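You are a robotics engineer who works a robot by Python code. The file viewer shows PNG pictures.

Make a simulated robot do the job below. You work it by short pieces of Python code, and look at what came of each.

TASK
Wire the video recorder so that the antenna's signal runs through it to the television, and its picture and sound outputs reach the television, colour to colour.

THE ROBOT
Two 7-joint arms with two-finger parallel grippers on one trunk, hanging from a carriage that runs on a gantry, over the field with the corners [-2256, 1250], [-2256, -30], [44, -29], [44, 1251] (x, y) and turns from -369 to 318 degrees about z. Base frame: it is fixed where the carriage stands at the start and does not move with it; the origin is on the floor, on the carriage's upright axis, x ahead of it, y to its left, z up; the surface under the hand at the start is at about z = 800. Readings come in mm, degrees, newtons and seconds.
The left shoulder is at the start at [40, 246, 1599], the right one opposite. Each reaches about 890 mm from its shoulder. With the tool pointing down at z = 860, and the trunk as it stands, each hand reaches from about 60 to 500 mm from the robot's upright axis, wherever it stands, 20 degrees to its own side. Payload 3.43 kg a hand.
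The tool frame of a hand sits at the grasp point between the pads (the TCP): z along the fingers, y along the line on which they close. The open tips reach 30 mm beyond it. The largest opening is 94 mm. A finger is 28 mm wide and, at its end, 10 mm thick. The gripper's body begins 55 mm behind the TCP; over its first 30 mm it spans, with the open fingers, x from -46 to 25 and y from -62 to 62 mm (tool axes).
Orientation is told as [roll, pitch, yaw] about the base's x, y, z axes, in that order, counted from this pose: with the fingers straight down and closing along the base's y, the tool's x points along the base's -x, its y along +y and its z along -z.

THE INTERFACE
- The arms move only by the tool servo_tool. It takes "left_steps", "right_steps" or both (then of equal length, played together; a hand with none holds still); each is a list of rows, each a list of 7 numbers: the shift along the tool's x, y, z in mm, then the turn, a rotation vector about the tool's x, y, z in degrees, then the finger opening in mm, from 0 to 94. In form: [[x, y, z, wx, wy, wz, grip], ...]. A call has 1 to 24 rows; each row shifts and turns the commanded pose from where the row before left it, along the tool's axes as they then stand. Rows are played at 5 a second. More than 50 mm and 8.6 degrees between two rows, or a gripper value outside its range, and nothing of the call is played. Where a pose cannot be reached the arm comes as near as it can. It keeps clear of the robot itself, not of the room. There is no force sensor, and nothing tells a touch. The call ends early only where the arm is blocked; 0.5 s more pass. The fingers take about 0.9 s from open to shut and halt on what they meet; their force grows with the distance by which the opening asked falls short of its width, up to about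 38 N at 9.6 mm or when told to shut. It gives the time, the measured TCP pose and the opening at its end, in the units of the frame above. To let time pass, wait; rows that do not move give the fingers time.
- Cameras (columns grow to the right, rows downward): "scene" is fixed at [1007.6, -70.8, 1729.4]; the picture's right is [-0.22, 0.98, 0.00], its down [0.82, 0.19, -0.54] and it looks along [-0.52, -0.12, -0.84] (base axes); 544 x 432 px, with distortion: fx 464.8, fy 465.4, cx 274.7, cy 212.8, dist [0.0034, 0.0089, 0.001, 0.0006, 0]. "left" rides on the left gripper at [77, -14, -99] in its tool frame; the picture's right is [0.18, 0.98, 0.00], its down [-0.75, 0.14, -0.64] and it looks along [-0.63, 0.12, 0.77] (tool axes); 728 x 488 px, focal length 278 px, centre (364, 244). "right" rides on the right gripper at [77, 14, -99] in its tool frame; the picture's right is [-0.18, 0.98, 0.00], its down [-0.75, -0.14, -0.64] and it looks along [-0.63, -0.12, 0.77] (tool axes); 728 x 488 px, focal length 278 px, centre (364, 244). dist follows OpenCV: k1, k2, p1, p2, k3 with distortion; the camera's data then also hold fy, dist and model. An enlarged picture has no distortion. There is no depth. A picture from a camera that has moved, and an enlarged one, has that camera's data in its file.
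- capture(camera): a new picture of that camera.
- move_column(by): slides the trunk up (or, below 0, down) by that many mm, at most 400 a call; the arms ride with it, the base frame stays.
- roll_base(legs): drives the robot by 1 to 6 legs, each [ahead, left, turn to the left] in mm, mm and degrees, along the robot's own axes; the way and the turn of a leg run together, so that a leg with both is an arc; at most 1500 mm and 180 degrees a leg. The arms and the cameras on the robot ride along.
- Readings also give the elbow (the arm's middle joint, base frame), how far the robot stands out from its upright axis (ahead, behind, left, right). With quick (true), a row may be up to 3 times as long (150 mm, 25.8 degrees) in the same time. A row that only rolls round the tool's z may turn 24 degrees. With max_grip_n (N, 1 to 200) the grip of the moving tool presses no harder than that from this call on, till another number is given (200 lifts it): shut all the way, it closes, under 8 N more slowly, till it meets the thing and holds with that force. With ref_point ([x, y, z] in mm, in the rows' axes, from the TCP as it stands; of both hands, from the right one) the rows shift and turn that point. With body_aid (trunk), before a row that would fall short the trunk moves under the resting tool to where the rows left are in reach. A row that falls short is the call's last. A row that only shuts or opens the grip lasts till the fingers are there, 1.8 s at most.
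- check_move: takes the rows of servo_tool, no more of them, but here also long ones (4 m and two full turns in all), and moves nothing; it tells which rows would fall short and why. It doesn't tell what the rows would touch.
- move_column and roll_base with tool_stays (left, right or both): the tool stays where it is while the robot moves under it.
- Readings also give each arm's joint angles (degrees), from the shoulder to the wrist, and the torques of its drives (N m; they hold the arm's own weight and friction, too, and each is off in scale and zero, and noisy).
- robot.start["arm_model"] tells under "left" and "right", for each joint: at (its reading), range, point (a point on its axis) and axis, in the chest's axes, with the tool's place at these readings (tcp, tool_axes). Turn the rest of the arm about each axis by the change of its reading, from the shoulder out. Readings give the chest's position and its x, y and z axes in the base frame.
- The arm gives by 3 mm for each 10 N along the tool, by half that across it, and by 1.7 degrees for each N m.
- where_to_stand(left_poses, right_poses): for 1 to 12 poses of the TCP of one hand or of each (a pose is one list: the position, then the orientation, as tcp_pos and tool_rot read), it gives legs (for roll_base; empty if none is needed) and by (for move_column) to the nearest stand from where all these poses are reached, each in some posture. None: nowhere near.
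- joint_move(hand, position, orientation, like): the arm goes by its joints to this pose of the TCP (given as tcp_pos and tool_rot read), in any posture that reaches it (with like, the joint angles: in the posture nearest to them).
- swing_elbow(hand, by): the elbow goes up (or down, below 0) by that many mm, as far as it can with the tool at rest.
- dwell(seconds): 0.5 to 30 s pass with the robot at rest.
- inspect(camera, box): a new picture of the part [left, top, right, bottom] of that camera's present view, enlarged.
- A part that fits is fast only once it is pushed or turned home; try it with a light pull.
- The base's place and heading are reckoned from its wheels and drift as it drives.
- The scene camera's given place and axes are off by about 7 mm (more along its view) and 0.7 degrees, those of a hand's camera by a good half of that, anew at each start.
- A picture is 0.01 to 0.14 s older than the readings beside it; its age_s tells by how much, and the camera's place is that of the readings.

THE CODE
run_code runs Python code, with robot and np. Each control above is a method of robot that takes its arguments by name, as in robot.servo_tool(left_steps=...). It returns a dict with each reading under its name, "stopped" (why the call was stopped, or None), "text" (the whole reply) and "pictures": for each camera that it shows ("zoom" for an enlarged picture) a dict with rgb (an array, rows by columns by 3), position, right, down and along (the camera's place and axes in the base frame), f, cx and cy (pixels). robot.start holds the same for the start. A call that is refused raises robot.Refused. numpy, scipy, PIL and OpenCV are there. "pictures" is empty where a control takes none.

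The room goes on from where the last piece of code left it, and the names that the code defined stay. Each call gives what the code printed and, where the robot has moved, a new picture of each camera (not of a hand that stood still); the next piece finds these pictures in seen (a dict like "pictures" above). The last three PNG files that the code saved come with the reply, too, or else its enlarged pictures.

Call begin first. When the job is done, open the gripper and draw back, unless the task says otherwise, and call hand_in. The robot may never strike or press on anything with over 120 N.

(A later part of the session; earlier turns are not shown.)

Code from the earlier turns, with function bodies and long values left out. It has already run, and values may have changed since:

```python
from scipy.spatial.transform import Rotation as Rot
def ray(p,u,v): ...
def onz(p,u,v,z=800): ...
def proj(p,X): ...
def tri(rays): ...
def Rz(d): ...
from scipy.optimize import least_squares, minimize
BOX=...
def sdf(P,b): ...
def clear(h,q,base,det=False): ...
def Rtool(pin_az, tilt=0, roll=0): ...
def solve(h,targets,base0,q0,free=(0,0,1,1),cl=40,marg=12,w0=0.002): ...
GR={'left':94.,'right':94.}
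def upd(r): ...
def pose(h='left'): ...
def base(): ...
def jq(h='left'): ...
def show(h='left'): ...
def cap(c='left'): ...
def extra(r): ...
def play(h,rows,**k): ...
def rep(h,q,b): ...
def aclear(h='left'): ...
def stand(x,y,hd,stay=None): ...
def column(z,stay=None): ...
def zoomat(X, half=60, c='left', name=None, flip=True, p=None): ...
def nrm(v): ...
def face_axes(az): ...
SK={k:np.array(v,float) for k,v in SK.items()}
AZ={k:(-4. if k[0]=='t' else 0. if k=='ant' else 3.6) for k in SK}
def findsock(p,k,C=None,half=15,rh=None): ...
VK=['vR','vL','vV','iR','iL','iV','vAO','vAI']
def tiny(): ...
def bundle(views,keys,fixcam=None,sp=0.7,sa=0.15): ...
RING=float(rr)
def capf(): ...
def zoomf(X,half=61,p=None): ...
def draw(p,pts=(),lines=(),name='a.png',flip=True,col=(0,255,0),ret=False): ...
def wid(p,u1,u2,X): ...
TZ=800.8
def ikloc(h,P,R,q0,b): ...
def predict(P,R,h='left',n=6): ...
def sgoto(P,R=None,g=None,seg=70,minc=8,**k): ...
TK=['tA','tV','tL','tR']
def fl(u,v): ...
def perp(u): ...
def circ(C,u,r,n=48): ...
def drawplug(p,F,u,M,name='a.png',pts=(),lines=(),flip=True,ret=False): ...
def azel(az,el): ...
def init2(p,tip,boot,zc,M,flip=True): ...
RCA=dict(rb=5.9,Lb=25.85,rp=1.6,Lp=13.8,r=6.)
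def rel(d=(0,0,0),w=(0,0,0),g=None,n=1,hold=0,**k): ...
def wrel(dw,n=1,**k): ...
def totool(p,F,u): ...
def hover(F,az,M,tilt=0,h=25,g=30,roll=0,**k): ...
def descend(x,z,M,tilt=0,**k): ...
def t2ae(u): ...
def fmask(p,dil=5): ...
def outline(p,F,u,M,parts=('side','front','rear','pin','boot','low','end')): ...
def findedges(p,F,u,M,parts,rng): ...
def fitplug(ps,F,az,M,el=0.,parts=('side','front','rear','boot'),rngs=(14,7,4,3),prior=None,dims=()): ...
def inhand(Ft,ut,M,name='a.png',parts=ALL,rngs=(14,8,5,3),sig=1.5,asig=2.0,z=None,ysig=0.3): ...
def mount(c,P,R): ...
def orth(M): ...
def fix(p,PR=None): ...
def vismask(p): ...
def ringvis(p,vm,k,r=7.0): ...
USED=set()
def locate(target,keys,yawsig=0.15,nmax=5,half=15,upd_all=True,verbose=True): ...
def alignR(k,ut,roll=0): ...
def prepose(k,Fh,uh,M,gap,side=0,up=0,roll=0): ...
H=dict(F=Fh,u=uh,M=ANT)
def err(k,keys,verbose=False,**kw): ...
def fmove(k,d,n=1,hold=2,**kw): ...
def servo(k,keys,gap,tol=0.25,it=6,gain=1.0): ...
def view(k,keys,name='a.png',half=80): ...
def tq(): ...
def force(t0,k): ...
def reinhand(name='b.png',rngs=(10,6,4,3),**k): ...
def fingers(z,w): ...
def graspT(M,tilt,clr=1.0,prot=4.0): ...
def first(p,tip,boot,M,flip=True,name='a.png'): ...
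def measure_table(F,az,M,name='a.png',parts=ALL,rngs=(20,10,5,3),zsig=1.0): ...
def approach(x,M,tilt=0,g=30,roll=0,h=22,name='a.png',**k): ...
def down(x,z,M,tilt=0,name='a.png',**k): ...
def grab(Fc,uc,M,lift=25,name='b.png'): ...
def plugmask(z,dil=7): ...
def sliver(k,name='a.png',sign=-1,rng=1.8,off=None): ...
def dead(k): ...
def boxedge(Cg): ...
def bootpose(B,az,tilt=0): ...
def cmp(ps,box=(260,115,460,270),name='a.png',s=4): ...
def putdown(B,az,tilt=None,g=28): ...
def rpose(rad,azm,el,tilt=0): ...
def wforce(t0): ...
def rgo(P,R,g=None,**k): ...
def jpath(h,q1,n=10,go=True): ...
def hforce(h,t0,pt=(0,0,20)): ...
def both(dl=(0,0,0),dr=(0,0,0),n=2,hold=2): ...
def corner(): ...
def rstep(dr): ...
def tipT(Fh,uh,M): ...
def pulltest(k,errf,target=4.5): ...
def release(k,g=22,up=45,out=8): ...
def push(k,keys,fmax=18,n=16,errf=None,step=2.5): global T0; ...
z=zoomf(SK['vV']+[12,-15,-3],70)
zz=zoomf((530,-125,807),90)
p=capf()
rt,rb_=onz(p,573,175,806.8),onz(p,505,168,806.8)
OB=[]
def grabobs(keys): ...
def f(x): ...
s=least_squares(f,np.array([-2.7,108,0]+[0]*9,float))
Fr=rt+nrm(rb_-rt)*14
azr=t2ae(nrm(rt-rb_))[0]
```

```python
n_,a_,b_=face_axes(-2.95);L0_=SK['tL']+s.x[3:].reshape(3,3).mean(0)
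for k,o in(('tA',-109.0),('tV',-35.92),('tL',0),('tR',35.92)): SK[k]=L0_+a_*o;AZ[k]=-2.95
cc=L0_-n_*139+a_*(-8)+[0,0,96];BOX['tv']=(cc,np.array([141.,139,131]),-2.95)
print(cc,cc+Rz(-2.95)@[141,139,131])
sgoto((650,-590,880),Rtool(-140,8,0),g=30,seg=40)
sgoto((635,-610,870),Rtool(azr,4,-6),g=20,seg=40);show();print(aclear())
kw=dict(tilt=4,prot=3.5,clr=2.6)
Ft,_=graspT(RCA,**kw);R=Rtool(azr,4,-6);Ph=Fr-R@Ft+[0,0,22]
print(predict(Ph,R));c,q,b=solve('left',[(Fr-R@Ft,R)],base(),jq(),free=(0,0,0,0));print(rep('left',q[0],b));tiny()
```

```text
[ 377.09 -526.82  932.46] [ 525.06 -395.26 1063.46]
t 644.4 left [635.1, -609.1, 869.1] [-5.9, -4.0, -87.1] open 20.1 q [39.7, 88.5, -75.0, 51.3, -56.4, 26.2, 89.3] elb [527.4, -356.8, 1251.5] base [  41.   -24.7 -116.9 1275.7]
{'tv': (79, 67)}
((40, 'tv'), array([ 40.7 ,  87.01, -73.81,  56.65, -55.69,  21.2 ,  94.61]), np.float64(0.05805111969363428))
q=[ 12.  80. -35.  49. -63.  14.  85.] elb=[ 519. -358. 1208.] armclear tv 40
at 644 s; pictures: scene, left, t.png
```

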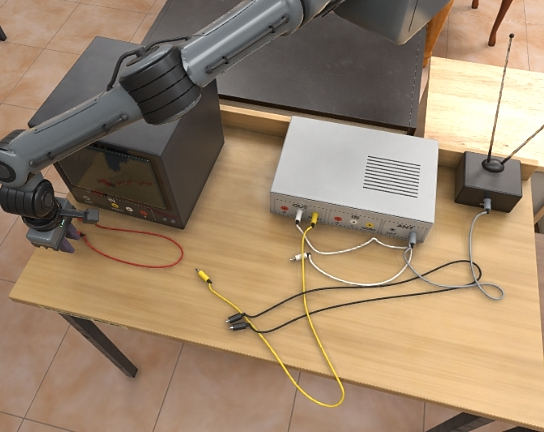

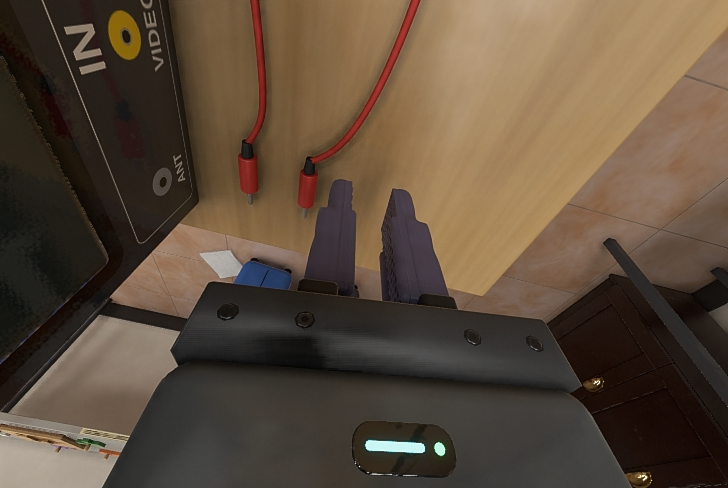

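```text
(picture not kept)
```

```python
x,z=measure_table(Fr,azr,RCA,name=None,rngs=(30,15,8,4,3))
Ft,_=graspT(RCA,**kw);R=Rtool(x[3],4,-6);sgoto(x[:3]-R@Ft+[0,0,20],R,g=23,seg=25);rel(hold=2);print(aclear(),jq())
x,z=measure_table(x[:3],x[3],RCA,name=None)
x,z,Fc,uc=down(x,z,RCA,name='a.png',**kw);print(aclear(),jq())
```

```text
plug [ 591.57 -646.88  806.83  -89.76   -0.63] sd [0.06 0.22 0.26] med 0.36
{'tv': (41, 27)} [ 40.4  86.7 -73.6  55.9 -56.   21.4  91.7]
plug [ 591.76 -647.83  806.62  -89.96   -0.46] sd [0.03 0.18 0.21] med 0.27
 to go [  0.58  -1.83 -20.16] yaw err -0.10
plug [ 591.58 -648.17  806.45  -89.91   -0.35] sd [0.03 0.2  0.22] med 0.26
 to go [-1.22 -0.05 -4.26] yaw err -0.03
plug [ 591.22 -647.83  806.81  -89.94   -0.32] sd [0.03 0.19 0.2 ] med 0.24
 at grasp [-17.71   1.88  27.62] want [-18.39   0.1   27.6 ] world [ 1.76  0.69 -0.25]
{'tv': (33, 25)} [ 39.3  83.7 -74.   52.4 -54.5  21.9  91.1]
at 648 s; pictures: scene, left, a.png
```

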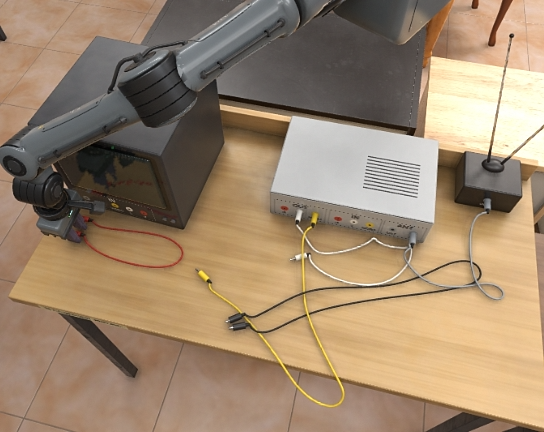

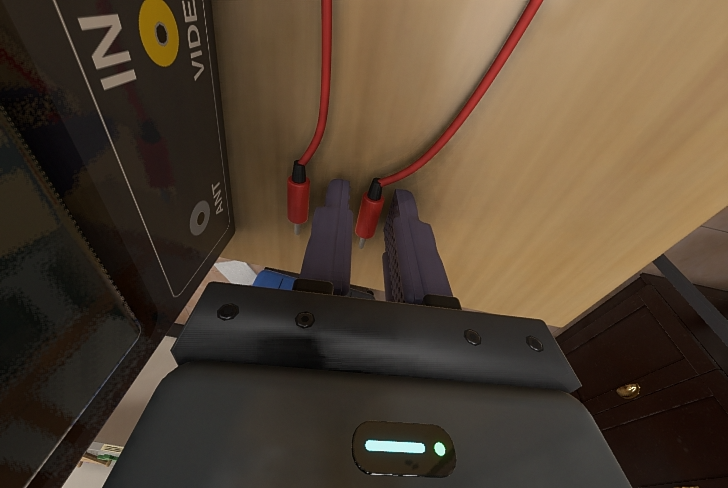

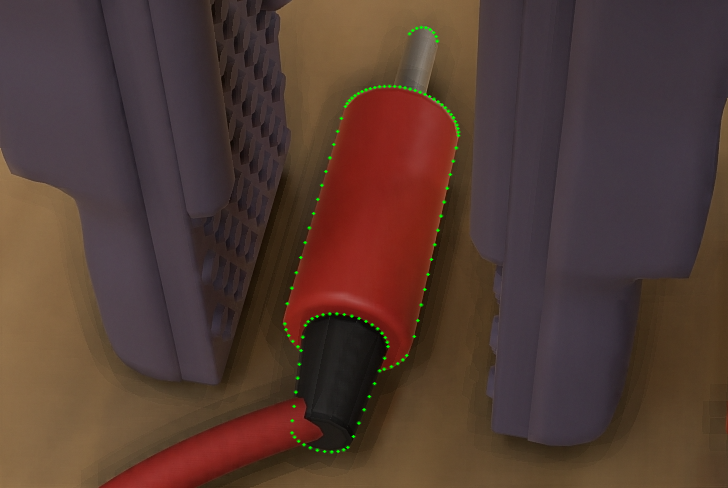

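```python
grab(Fc,uc,RCA,name='b.png')
sgoto((650,-600,900),Rtool(-100,4,-3),step=12,seg=40)
sgoto((750,-450,1000),Rtool(-130,4,0),step=15);show()
column(1470);show()
sgoto((790,-375,1225),Rtool(-135,4,0),step=8);upd(robot.dwell(seconds=1));show()
```

```text
opening 10.3
inhand F [-17.58   0.11  27.29] dF [ 0.13  0.01 -0.33] tilt 3.49 yaw -0.04 sd [0.05 0.22 0.28 0.1  0.28] med 0.31
t 656.6 left [748.4, -448.9, 1002.0] [-0.3, -3.9, -129.9] open 10.3 q [39.0, 119.1, -88.2, 71.4, -49.2, 37.7, 43.6] elb [556.6, -239.3, 1381.8] base [  39.   -25.5 -116.9 1272.2]

t 659.7 left [749.2, -449.9, 1199.0] [-0.3, -3.9, -129.9] open 10.3 q [39.9, 118.9, -88.5, 71.0, -49.8, 37.3, 43.1] elb [558.6, -237.0, 1577.6] base [  39.7  -24.6 -116.9 1472.3]
t 663.9 left [788.8, -374.0, 1224.5] [0.3, -3.9, -134.7] open 10.3 q [41.2, 125.6, -97.6, 70.8, -45.0, 43.0, 33.2] elb [558.1, -206.7, 1599.5] base [  39.7  -24.6 -116.9 1472.3]
at 664 s; pictures: scene, right, left, b.png
```

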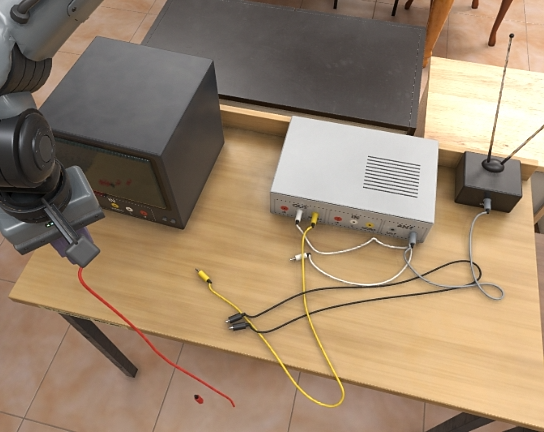

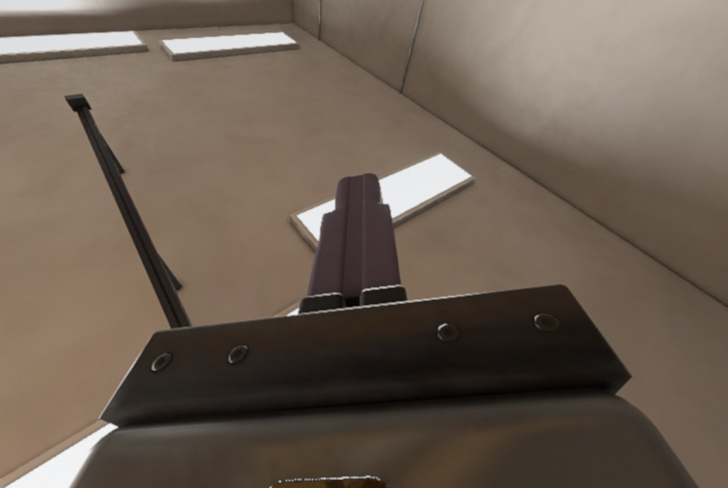

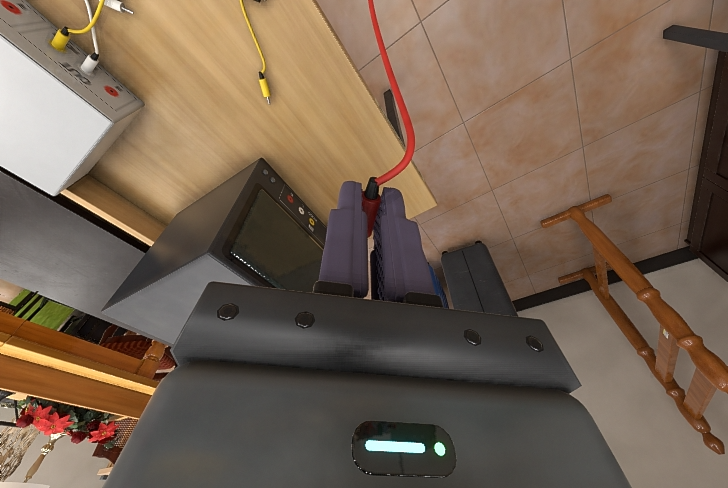

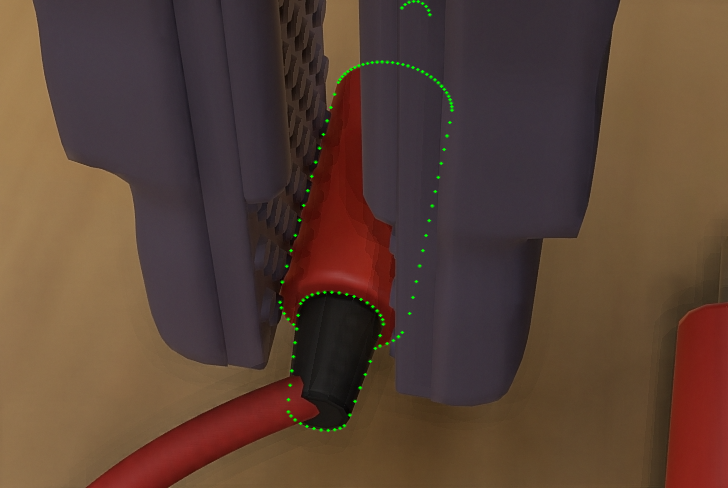

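```python
r=robot.dwell(seconds=3)
show('left')
s=robot.capture(camera='scene')['pictures']['scene']
from PIL import Image
Image.fromarray(s['rgb']).resize((1088,864),Image.LANCZOS).save('sc.png')
z=robot.inspect(camera='scene',box=[150,330,290,432])['pictures']['zoom']
Image.fromarray(z['rgb']).save('z1.png')
l=robot.capture(camera='left')['pictures']['left']
Image.fromarray(l['rgb'][::-1,::-1]).save('l.png')
```

```text
t 663.9 left [788.8, -374.0, 1224.5] [0.3, -3.9, -134.7] open 10.3 q [41.2, 125.6, -97.6, 70.8, -45.0, 43.0, 33.2] elb [558.1, -206.7, 1599.5] base [  39.7  -24.6 -116.9 1472.3]
at 672 s; pictures: scene, sc.png, z1.png, l.png
```

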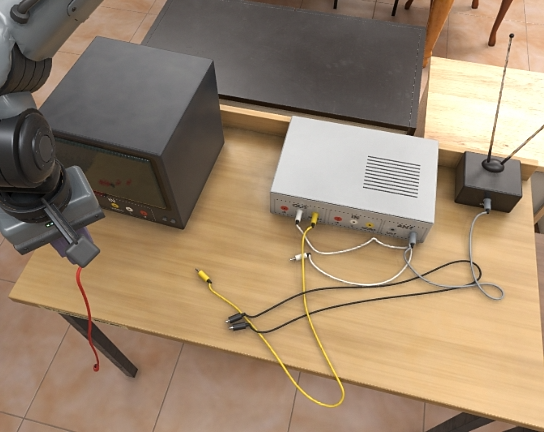

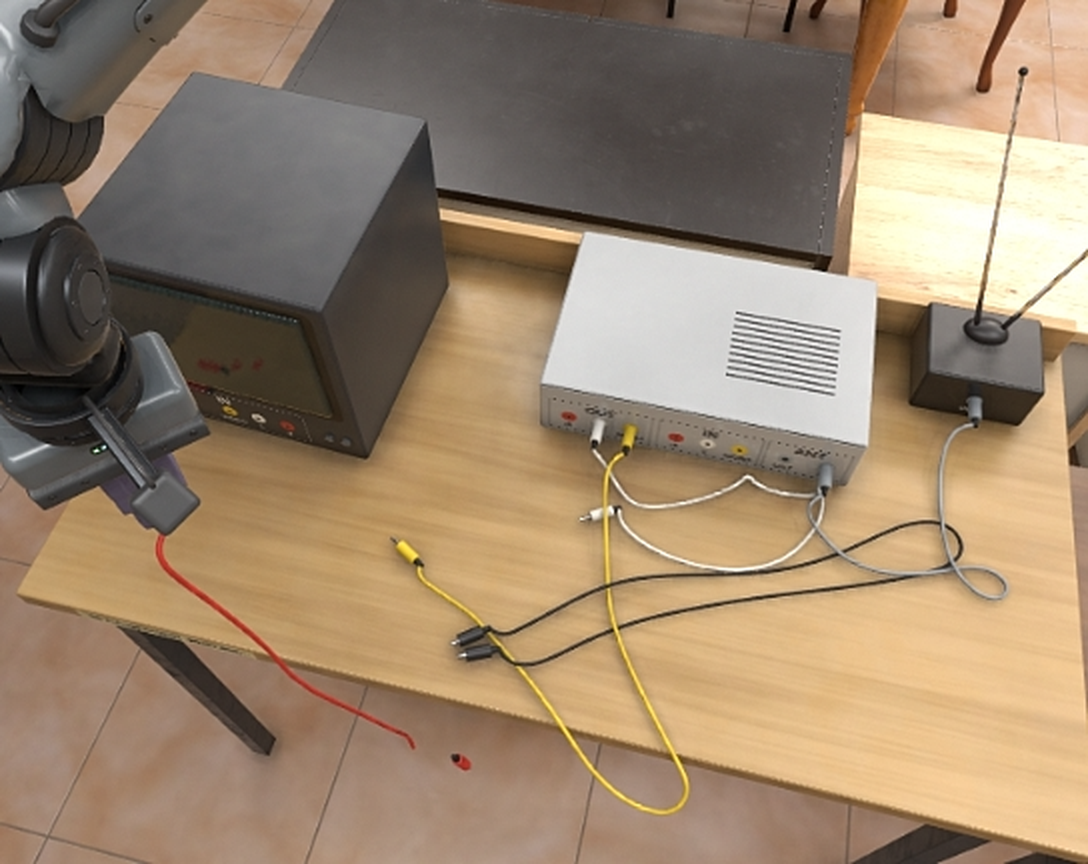

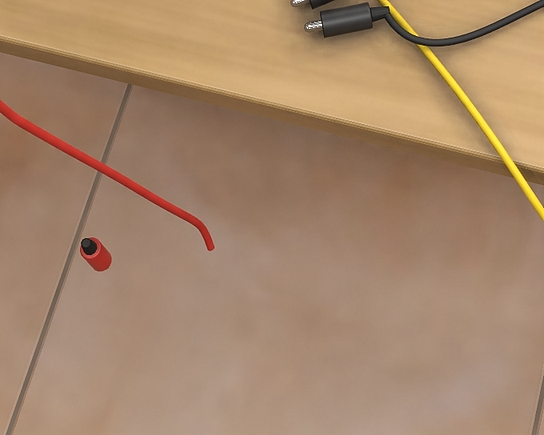

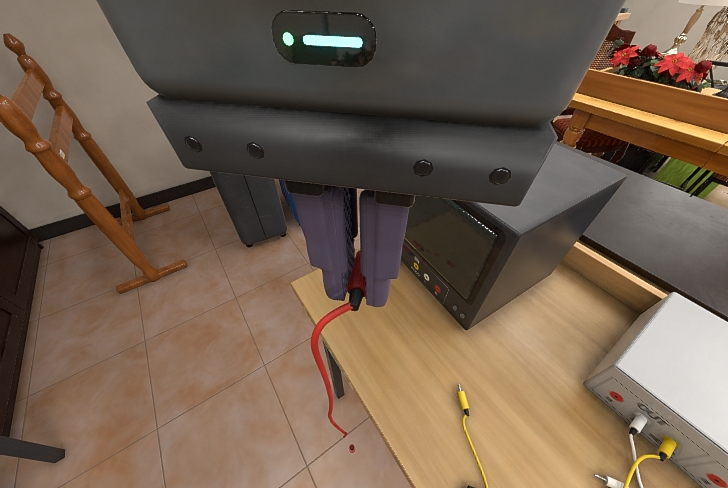

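```python
P,R=pose('left')[:2]
print(P)
sgoto(np.array([715.,-400,1224]),R,step=10,astep=5)
robot.dwell(seconds=4)
show('left')
ims=[]
for i in range(4):
    s=robot.capture(camera='scene')['pictures']['scene']; ims.append(s['rgb'][216:,:272])
Image.fromarray(np.vstack([np.hstack(ims[:2]),np.hstack(ims[2:])])).resize((1088,864),Image.LANCZOS).save('sc.png')
```

```text
[ 788.8 -374.  1224.5]
t 677.1 left [714.3, -398.6, 1225.6] [0.2, -4.2, -135.0] open 10.3 q [42.9, 131.2, -90.1, 88.1, -48.3, 33.2, 41.4] elb [548.5, -179.0, 1619.4] base [  39.8  -24.6 -116.9 1472.3]
at 681 s; pictures: scene, left, sc.png
```

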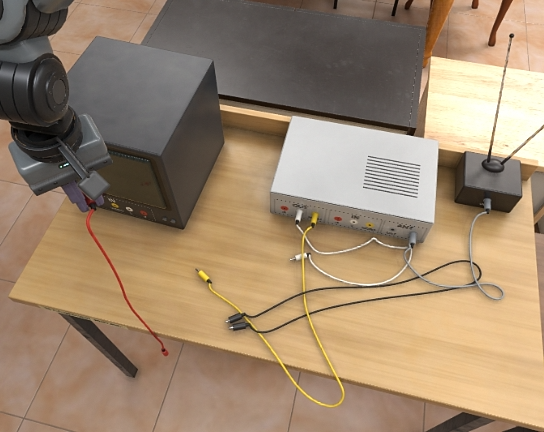

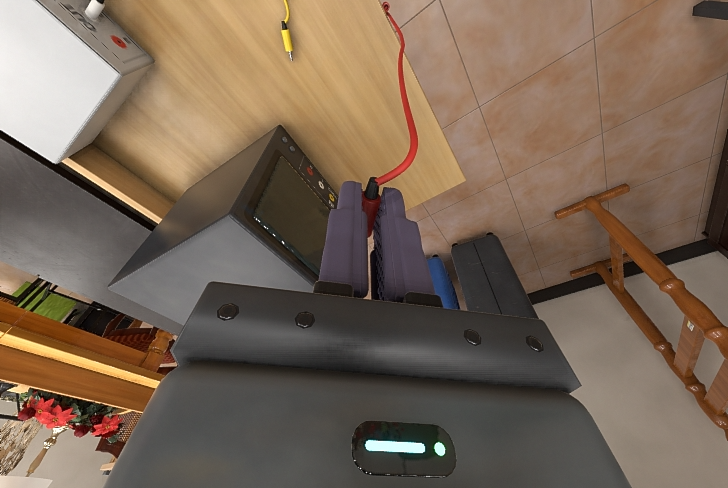

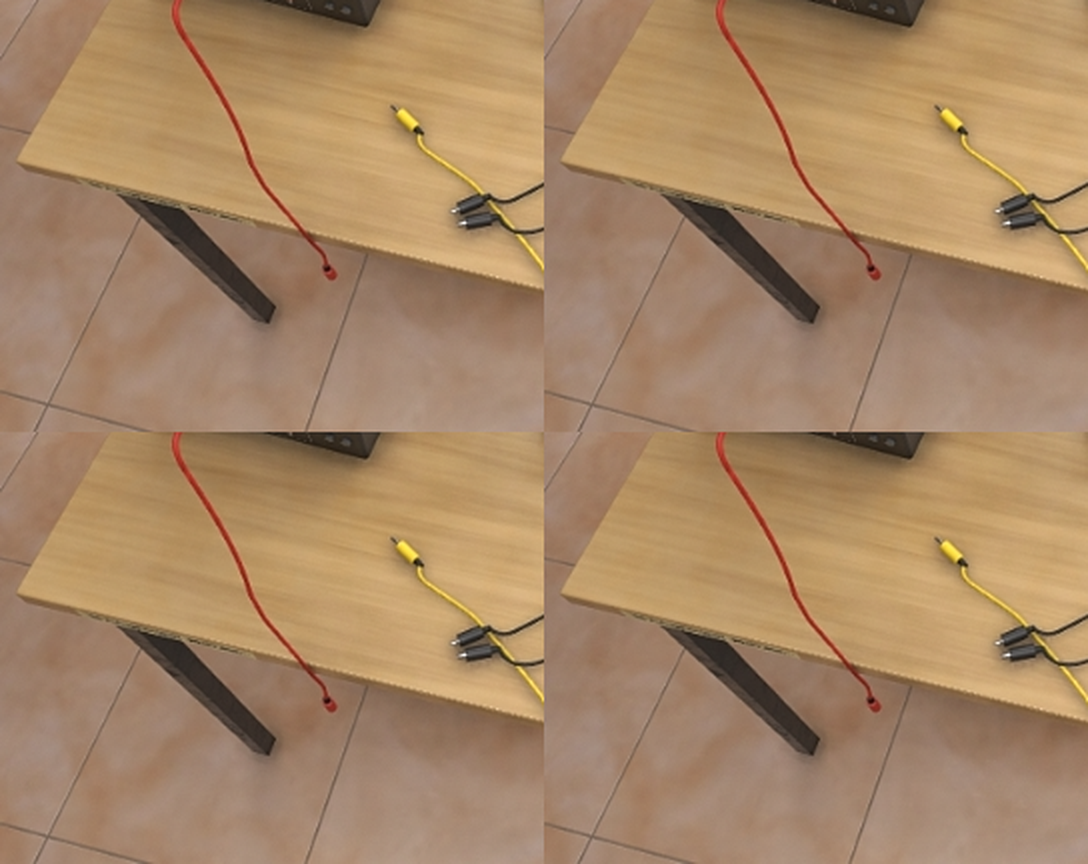

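```python
import inspect as ins
s=cap('scene')
o,d=ray(s,165.5,353)
for x in (770,780,790): print(o+d*(x-o[0])/d[0])
P,R=pose()
for z in (1280,1340): print(predict(np.array([735,-410,z]),R))
sgoto(np.array([738.,-405,1300]),R,step=6,astep=5)
robot.dwell(seconds=2)
show('left')
z=zoomat((150,300),110,c='scene',name='z1.png')
```

```text
[ 770.   -381.2   658.98]
[ 780.   -368.14  704.04]
[ 790.   -355.07  749.09]
((358, 'tv'), array([ 36.11, 131.71, -83.48,  81.26, -52.34,  41.01,  37.82]), np.float64(0.00031028832278383485))
((367, 'tv'), array([ 30.48, 135.82, -78.12,  79.55, -56.01,  47.43,  35.46]), np.float64(0.001838548640470161))
t 684.5 left [735.5, -404.9, 1300.3] [0.2, -4.2, -135.0] open 10.3 q [34.7, 133.9, -82.5, 81.3, -53.2, 43.1, 37.0] elb [534.0, -189.4, 1648.1] base [  39.7  -24.6 -116.9 1472.3]
at 687 s; pictures: scene, left, z1.png
```

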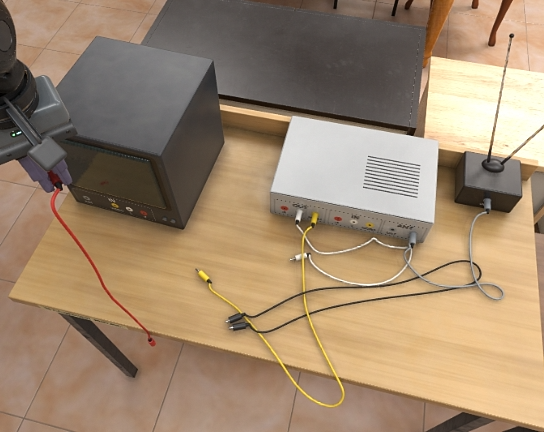

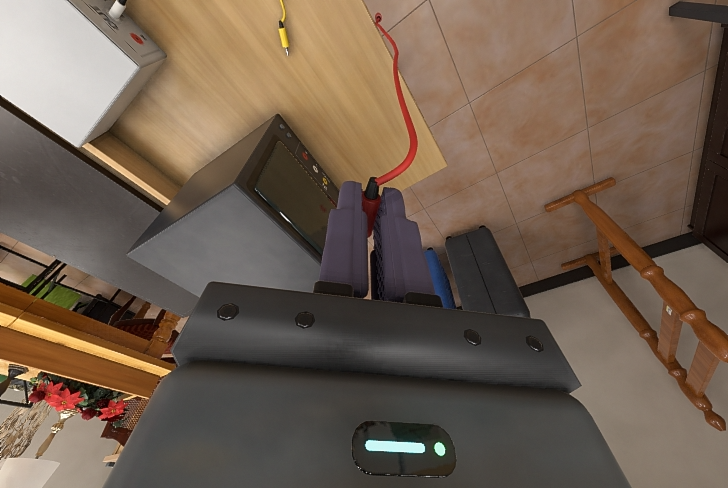

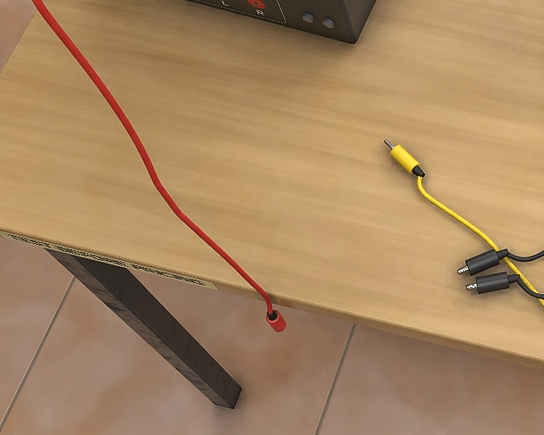

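```python
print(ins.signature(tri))
s=cap('scene');p=capf()
def tri2(obs):
    A=np.zeros((3,3));b=np.zeros(3)
    for q,uv in obs:
        o,d=ray(q,*uv);d=nrm(d);Mx=np.eye(3)-np.outer(d,d);A+=Mx;b+=Mx@o
    return np.linalg.solve(A,b)
print(tri2([(s,(152,342)),(p,(378.5,17))]))
P,R=pose()
sgoto(np.array([738.,-408,1385]),R,step=6,astep=5)
robot.dwell(seconds=1)
show('left')
z=zoomat((150,300),110,c='scene',name='z1.png')
```

```text
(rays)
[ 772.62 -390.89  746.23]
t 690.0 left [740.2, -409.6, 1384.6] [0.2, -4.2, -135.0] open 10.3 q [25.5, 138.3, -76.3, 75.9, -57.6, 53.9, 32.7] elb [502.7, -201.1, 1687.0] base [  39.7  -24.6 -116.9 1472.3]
at 691 s; pictures: scene, left, z1.png
```

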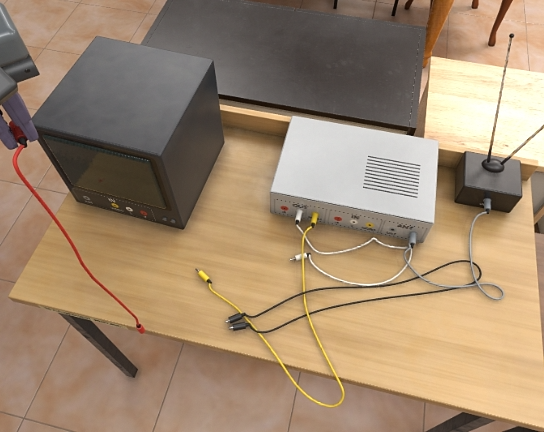

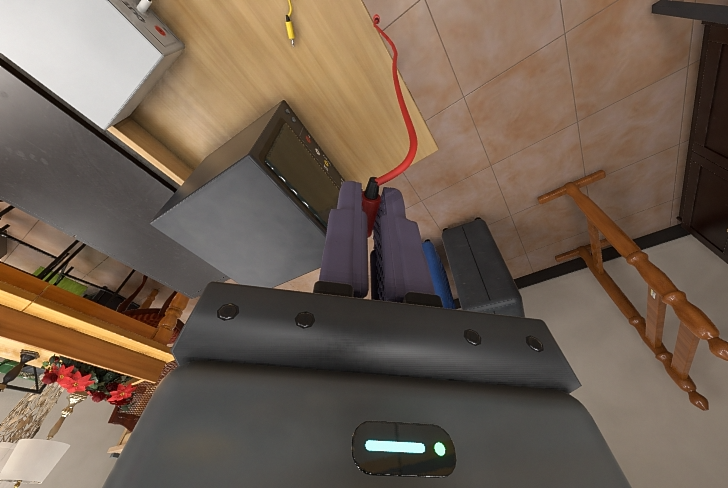

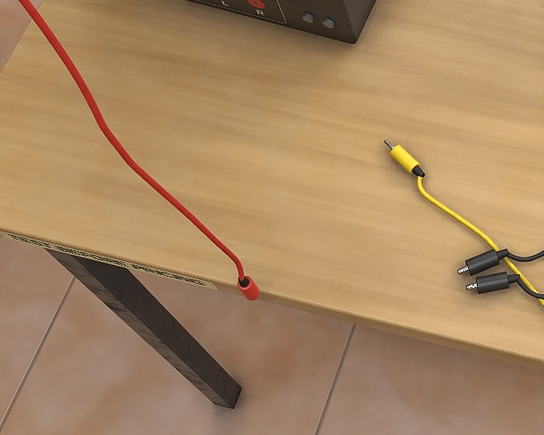

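```python
P,R=pose()
sgoto(np.array([738.,-410,1405]),R,step=6,astep=5)
Ft,ut=graspT(RCA,26,prot=1.8,clr=0.5)
q0=[60,110,-100,70,-40,30,40]
for A,az in [((650,-600),-95),((650,-600),-130),((640,-560),-95),((640,-560),-130),((660,-560),-160),((640,-620),-70)]:
    Rr=Rtool(az,26);Pt=np.array([A[0],A[1],TZ+6])-Rr@Ft
    c,q,b=solve('left',[(Pt,Rr)],[41,-27,-117,1280],q0,free=(0,0,0,0))
    print(A,az,round(c,2),rep('left',q[0],b))
```

```text
(650, -600) -95 0.01 q=[  77.  105. -129.   75.  -13.   14.   95.] elb=[ 569. -268. 1275.] armclear tv 66
(650, -600) -130 0.01 q=[  57.   92. -129.   55.   11.   42.   83.] elb=[ 545. -327. 1257.] armclear tv 83
(640, -560) -95 0.01 q=[  69.  109. -126.   83.   -8.   11.   96.] elb=[ 574. -247. 1294.] armclear tv 62
(640, -560) -130 0.01 q=[  72.  102. -134.   66.   -5.   38.   68.] elb=[ 565. -283. 1274.] armclear tv 90
(660, -560) -160 0.02 q=[  4.  83. -79.  35.  11.  66.  57.] elb=[ 534. -335. 1210.] armclear tv 70
(640, -620) -70 1.3 q=[ 100.  107. -136.   81.  -29.   -7.  111.] elb=[ 570. -256. 1244.] armclear tv 28
at 692 s; pictures: scene, left
```

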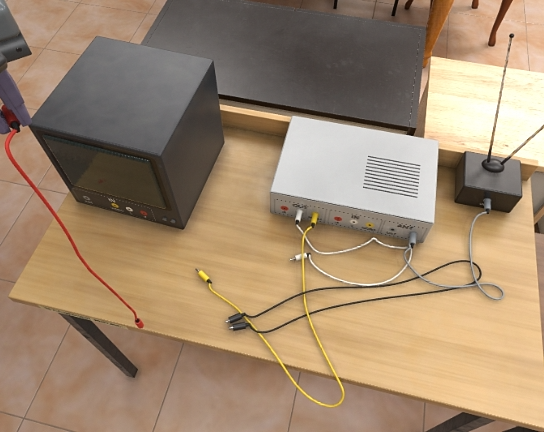

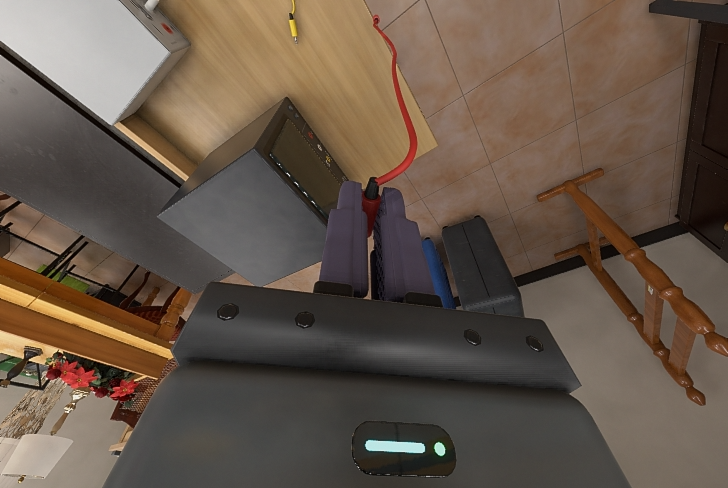

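```python
def smooth(P1,R1=None,n=22,hold=1):
    P0,R0=pose();P1=np.array(P1,float);R1=R0 if R1 is None else R1
    w,q,e=predict(P1,R1);assert w[0]>15 and e<1,(w,q,e)
    rv=Rot.from_matrix(R0.T@R1).as_rotvec();t=np.linspace(0,1,n+1);s=t-np.sin(2*np.pi*t)/(2*np.pi)
    rows=[];Pp,Rp=P0,R0
    for si in s[1:]:
        Pi=P0+(P1-P0)*si;Ri=R0@Rot.from_rotvec(rv*si).as_matrix()
        rows.append([float(v) for v in list(Rp.T@(Pi-Pp))+list(Rot.from_matrix(Rp.T@Ri).as_rotvec(degrees=True))]+[GR['left']]);Pp,Rp=Pi,Ri
    rows+=[[0,0,0,0,0,0,GR['left']]]*hold
    r=play('left',rows);print(extra(r));return r
smooth((612,-615,1405))
show('left')
smooth((612,-612,1378),n=8)
show('left')
z=zoomat((90,260),90,c='scene',name='z1.png')
```

```text
left joints allow a turn about the tool's z of: [320.0, -130.0]
t 697.3 left [612.7, -616.8, 1404.5] [0.2, -4.2, -135.0] open 10.3 q [-4.5, 131.0, -38.1, 66.4, -62.0, 56.7, 51.6] elb [462.3, -333.3, 1677.6] base [  39.7  -24.6 -116.9 1472.3]
left joints allow a turn about the tool's z of: [320.0, -130.0]
t 699.4 left [611.4, -611.4, 1377.5] [0.2, -4.2, -135.0] open 10.3 q [-0.8, 128.4, -38.7, 69.8, -61.6, 51.6, 53.0] elb [476.0, -322.4, 1665.4] base [  39.7  -24.6 -116.9 1472.3]
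at 700 s; pictures: scene, left, z1.png
```

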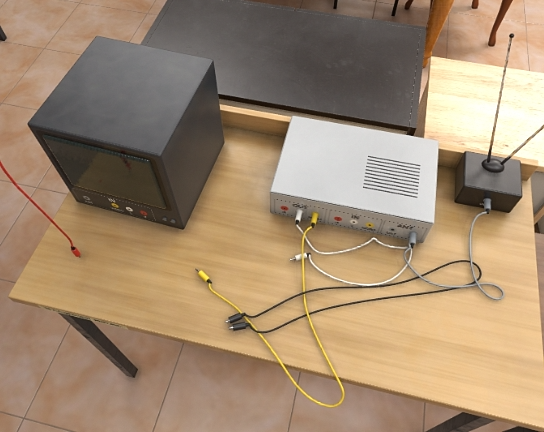

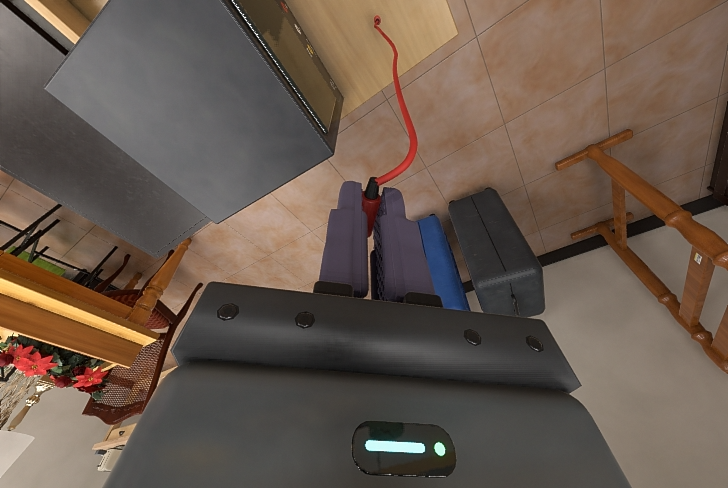

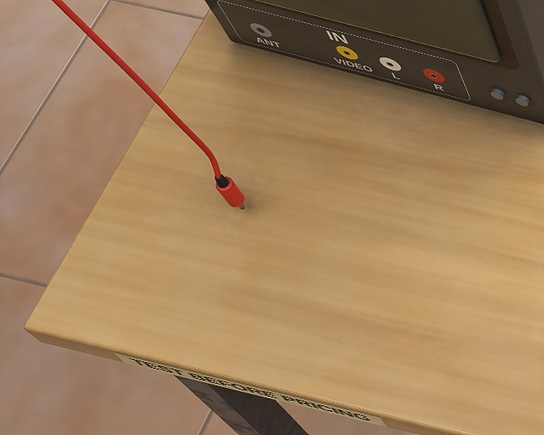

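```python
smooth((635,-545,1362),n=10,hold=0)
smooth((645,-470,1290),n=10)
show('left')
z=zoomat((110,260),100,c='scene',name='z1.png')
```

```text
left joints allow a turn about the tool's z of: [300.0, -130.0]
left joints allow a turn about the tool's z of: [280.0, -130.0]
t 705.1 left [646.5, -470.3, 1287.6] [0.2, -4.2, -135.0] open 10.3 q [32.9, 132.9, -70.8, 94.5, -53.9, 35.1, 52.3] elb [527.2, -203.5, 1653.4] base [  39.7  -24.6 -116.9 1472.4]
at 706 s; pictures: scene, left, z1.png
```

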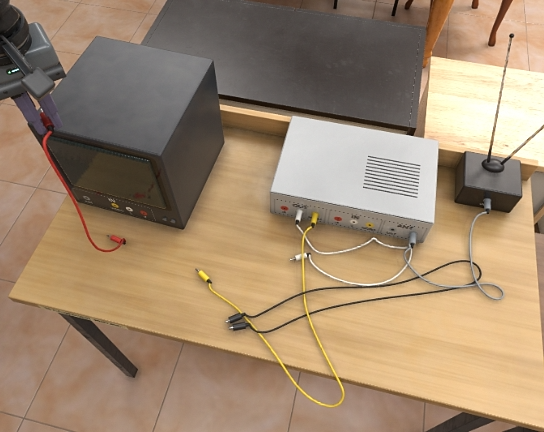

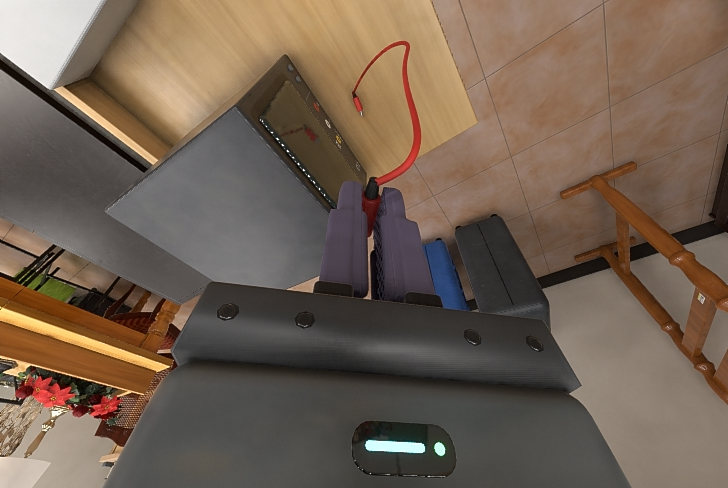

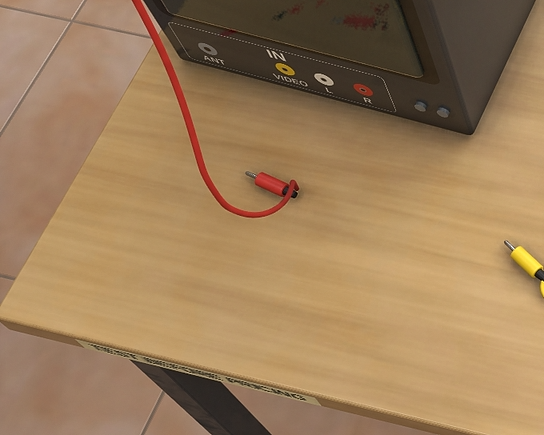

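```python
smooth((600,-370,1220),n=10,hold=0)
smooth((520,-270,1090),n=12)
show('left');print(aclear('left'))
P,R=prepose('vR',H['F'],H['u'],RCA,22,up=2);print(P)
print(predict(P+[10,0,100],R),predict(P,R))
for ch in (1300,1400,1472):
    c,q,b=solve('left',[(P,R)],[40,-25,-117,ch],jq('left'),free=(0,0,0,0));print(ch,round(c,2),rep('left',q[0],b))
```

```text
left joints allow a turn about the tool's z of: [250.0, -120.0]
left joints allow a turn about the tool's z of: [230.0, -120.0]
t 711.2 left [522.8, -269.3, 1089.3] [0.2, -4.3, -135.0] open 10.3 q [47.3, 136.2, -117.8, 128.6, -22.1, -2.7, 52.5] elb [546.7, -132.7, 1613.5] base [  39.4  -25.4 -116.9 1470.3]
{}
[ 488.11 -180.91  865.51]
((174, 'tv'), array([  40.57,  103.15, -147.  ,  117.81,   16.88,  -13.39,   10.96]), np.float64(0.5055800682358415)) ((127, 'vcr'), array([  29.23,   75.62, -147.  ,  100.79,   30.38,  -19.  ,   28.61]), np.float64(0.05863019230028995))
1300 0.01 q=[  33.  119. -135.  129.    9.  -12.    5.] elb=[ 559. -226. 1409.] armclear vcr 127
1400 0.01 q=[  23.   92. -135.  114.   24.  -17.   17.] elb=[ 551. -311. 1383.] armclear vcr 127
1472 0.02 q=[  17.   78. -132.  101.   27.  -18.   26.] elb=[ 529. -328. 1378.] armclear vcr 127
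at 711 s; pictures: scene, left
```

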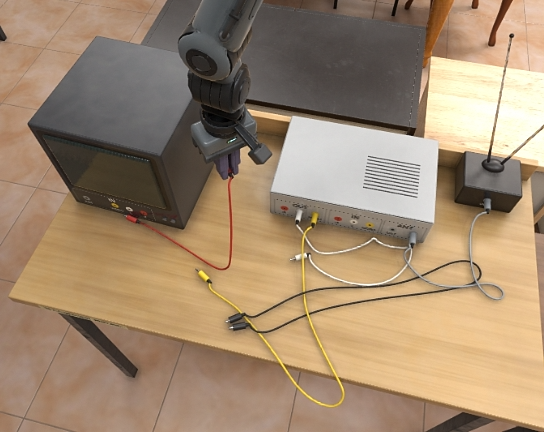

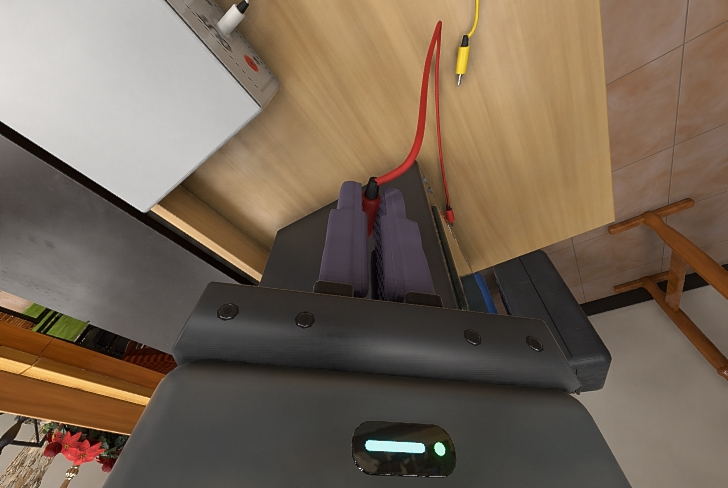

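```python
column(1330,'left')
show('left')
P,R=prepose('vR',H['F'],H['u'],RCA,22,up=2)
smooth(P+[12,-15,110],R,n=16)
show('left')
```

```text
t 715.9 left [521.8, -269.1, 1090.7] [0.2, -4.2, -135.0] open 10.3 q [-25.3, 146.8, -105.2, 137.9, 38.0, 15.1, 67.1] elb [381.9, -366.3, 1579.3] base [  39.7  -27.1 -116.9 1330.7]
left joints allow a turn about the tool's z of: [180.0, -160.0]
t 719.3 left [502.7, -195.5, 976.5] [0.0, -3.3, -179.7] open 10.3 q [-30.5, 120.7, -100.9, 135.4, 41.0, -4.9, 13.2] elb [484.1, -373.3, 1465.1] base [  39.7  -27.1 -116.9 1331.1]
at 719 s; pictures: scene, right, left
```

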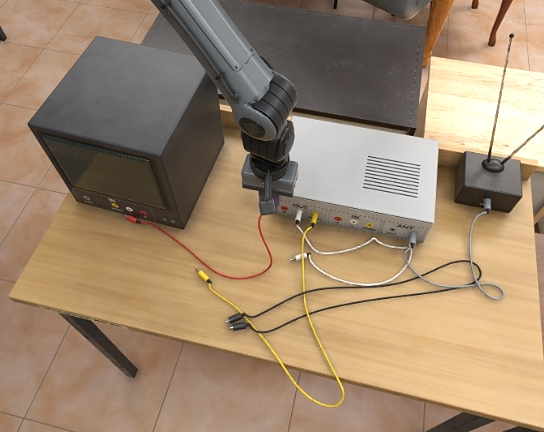

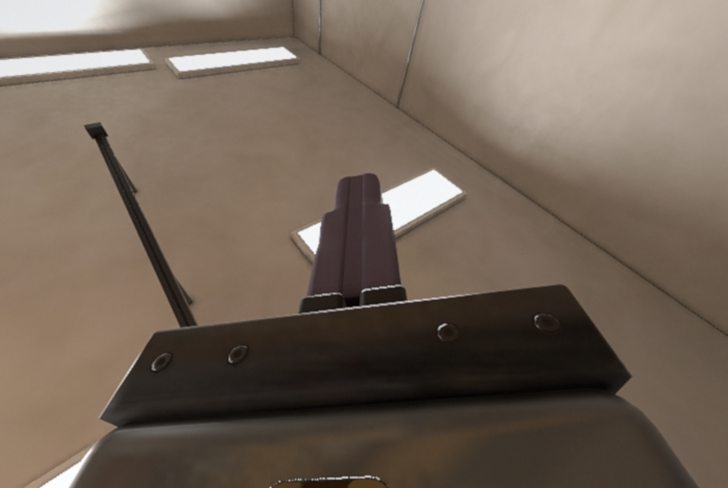

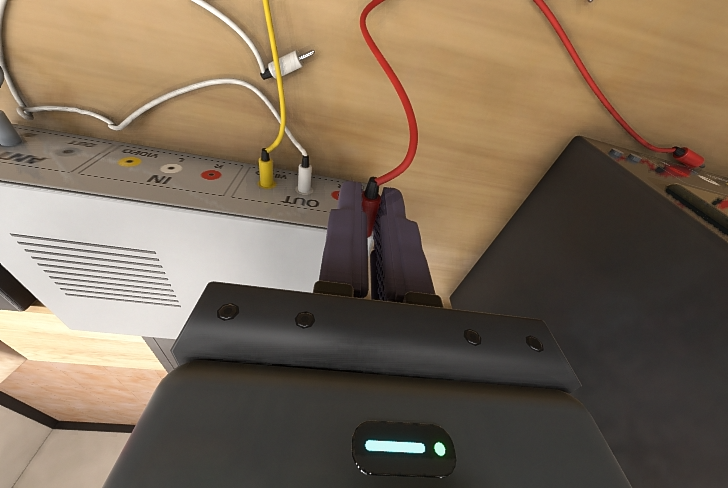

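```python
locate('vR',VK)
P,R=prepose('vR',H['F'],H['u'],RCA,22,up=2,side=-30)
sgoto(P+[0,0,30],R,step=15,astep=5);sgoto(P,R,step=10,astep=5);rel(hold=2)
F,u=reinhand('b.png');H.update(F=F,u=nrm([u[0],0,u[2]]))
e,p=err('vR',VK,verbose=True)
view('vR',VK,half=110)
show('left')
```

```text
locate vR ['iR', 'iL', 'iV', 'vAO'] shift [-0.39  0.47  0.31  0.07 -0.12] sd [0.45 0.25 0.61] rms 0.40
inhand F [-17.4    0.11  27.23] dF [ 0.18  0.01 -0.05] tilt 3.66 yaw -0.01 sd [0.22 0.07 0.27 0.1  0.28] med 0.29
locate vR ['vR', 'iR', 'iL'] shift [-0.17 -0.01 -1.07  0.08 -0.11] sd [0.26 0.09 0.24] rms 0.61
  gap 21.49 side -30.01 up 2.73 | yaw 0.16 pitch -0.21 tcp [486.4, -210.6, 866.0]
t 722.7 left [486.4, -210.6, 866.0] [0.0, -3.4, -179.7] open 10.3 q [-26.0, 105.0, -88.0, 124.7, 26.7, -14.9, 19.1] elb [530.5, -349.9, 1379.6] base [  39.7  -27.1 -116.9 1331.1]
at 723 s; pictures: scene, left, b.png, a.png
```

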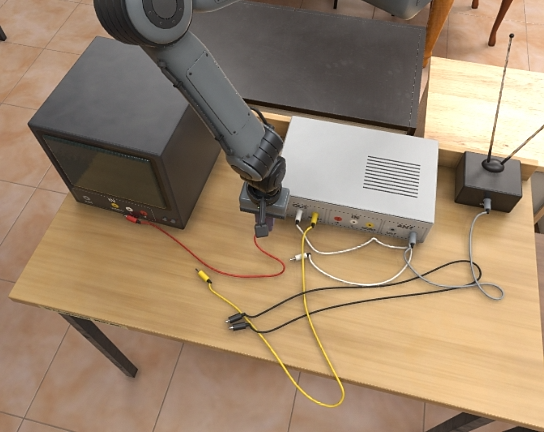

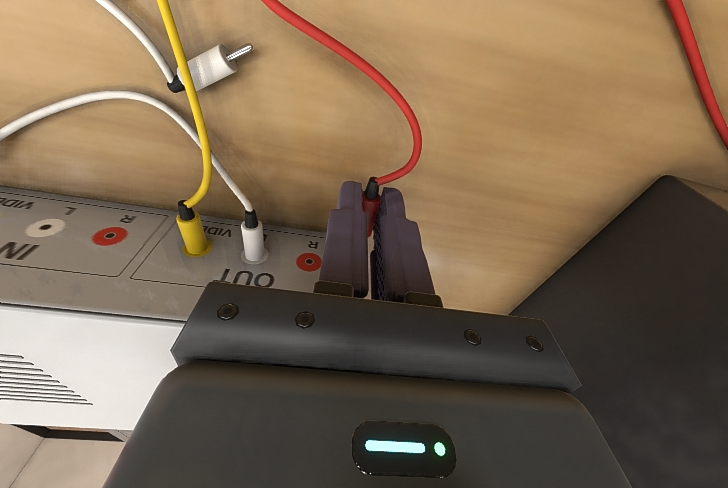

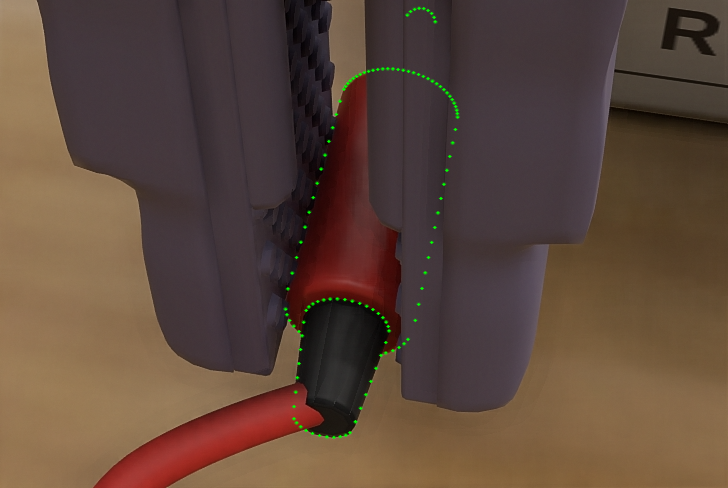

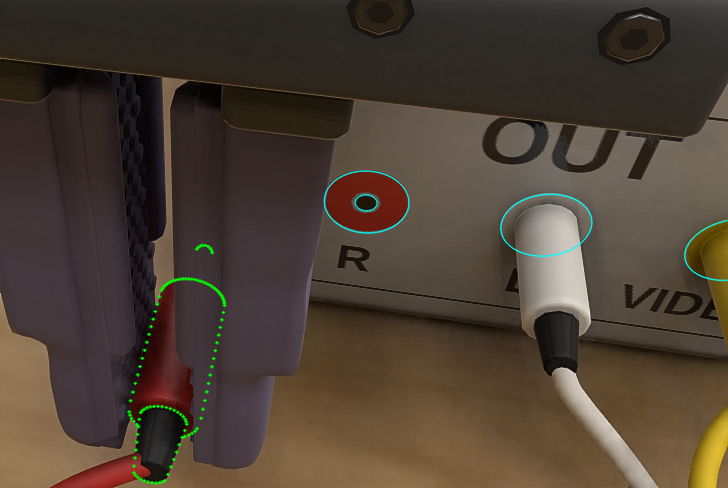

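```python
K2=['iR','iL','iV']
def rel_err(k,keys):
    # locate from the given landmarks without changing the stored sockets
    old={j:SK[j].copy() for j in SK}
    p,St=locate(k,list(keys)+([k] if k not in keys else []),verbose=False,half=6) if False else locate(k,keys,verbose=False,half=6)
    new=SK[k].copy()
    for j in old: SK[j]=old[j]
    return new-old[k]
USED.add('vR');print('iR only minus all',rel_err('vR',VK));USED.discard('vR')
fmove('vR',(-14,30,-2.7),n=4)
e,p=err('vR',VK,verbose=True)
e2,C=sliver('vR',rng=2.5,name='a.png') if 'name' in str(ins.signature(sliver)) else sliver('vR',rng=2.5)
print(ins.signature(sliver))
```

```text
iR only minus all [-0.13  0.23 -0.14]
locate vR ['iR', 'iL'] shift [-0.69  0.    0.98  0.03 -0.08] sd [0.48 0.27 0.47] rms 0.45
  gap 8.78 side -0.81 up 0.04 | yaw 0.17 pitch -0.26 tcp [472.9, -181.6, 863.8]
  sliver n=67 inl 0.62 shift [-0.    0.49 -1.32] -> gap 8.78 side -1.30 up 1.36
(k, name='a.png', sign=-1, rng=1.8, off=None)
at 724 s; pictures: scene, left, a.png
```

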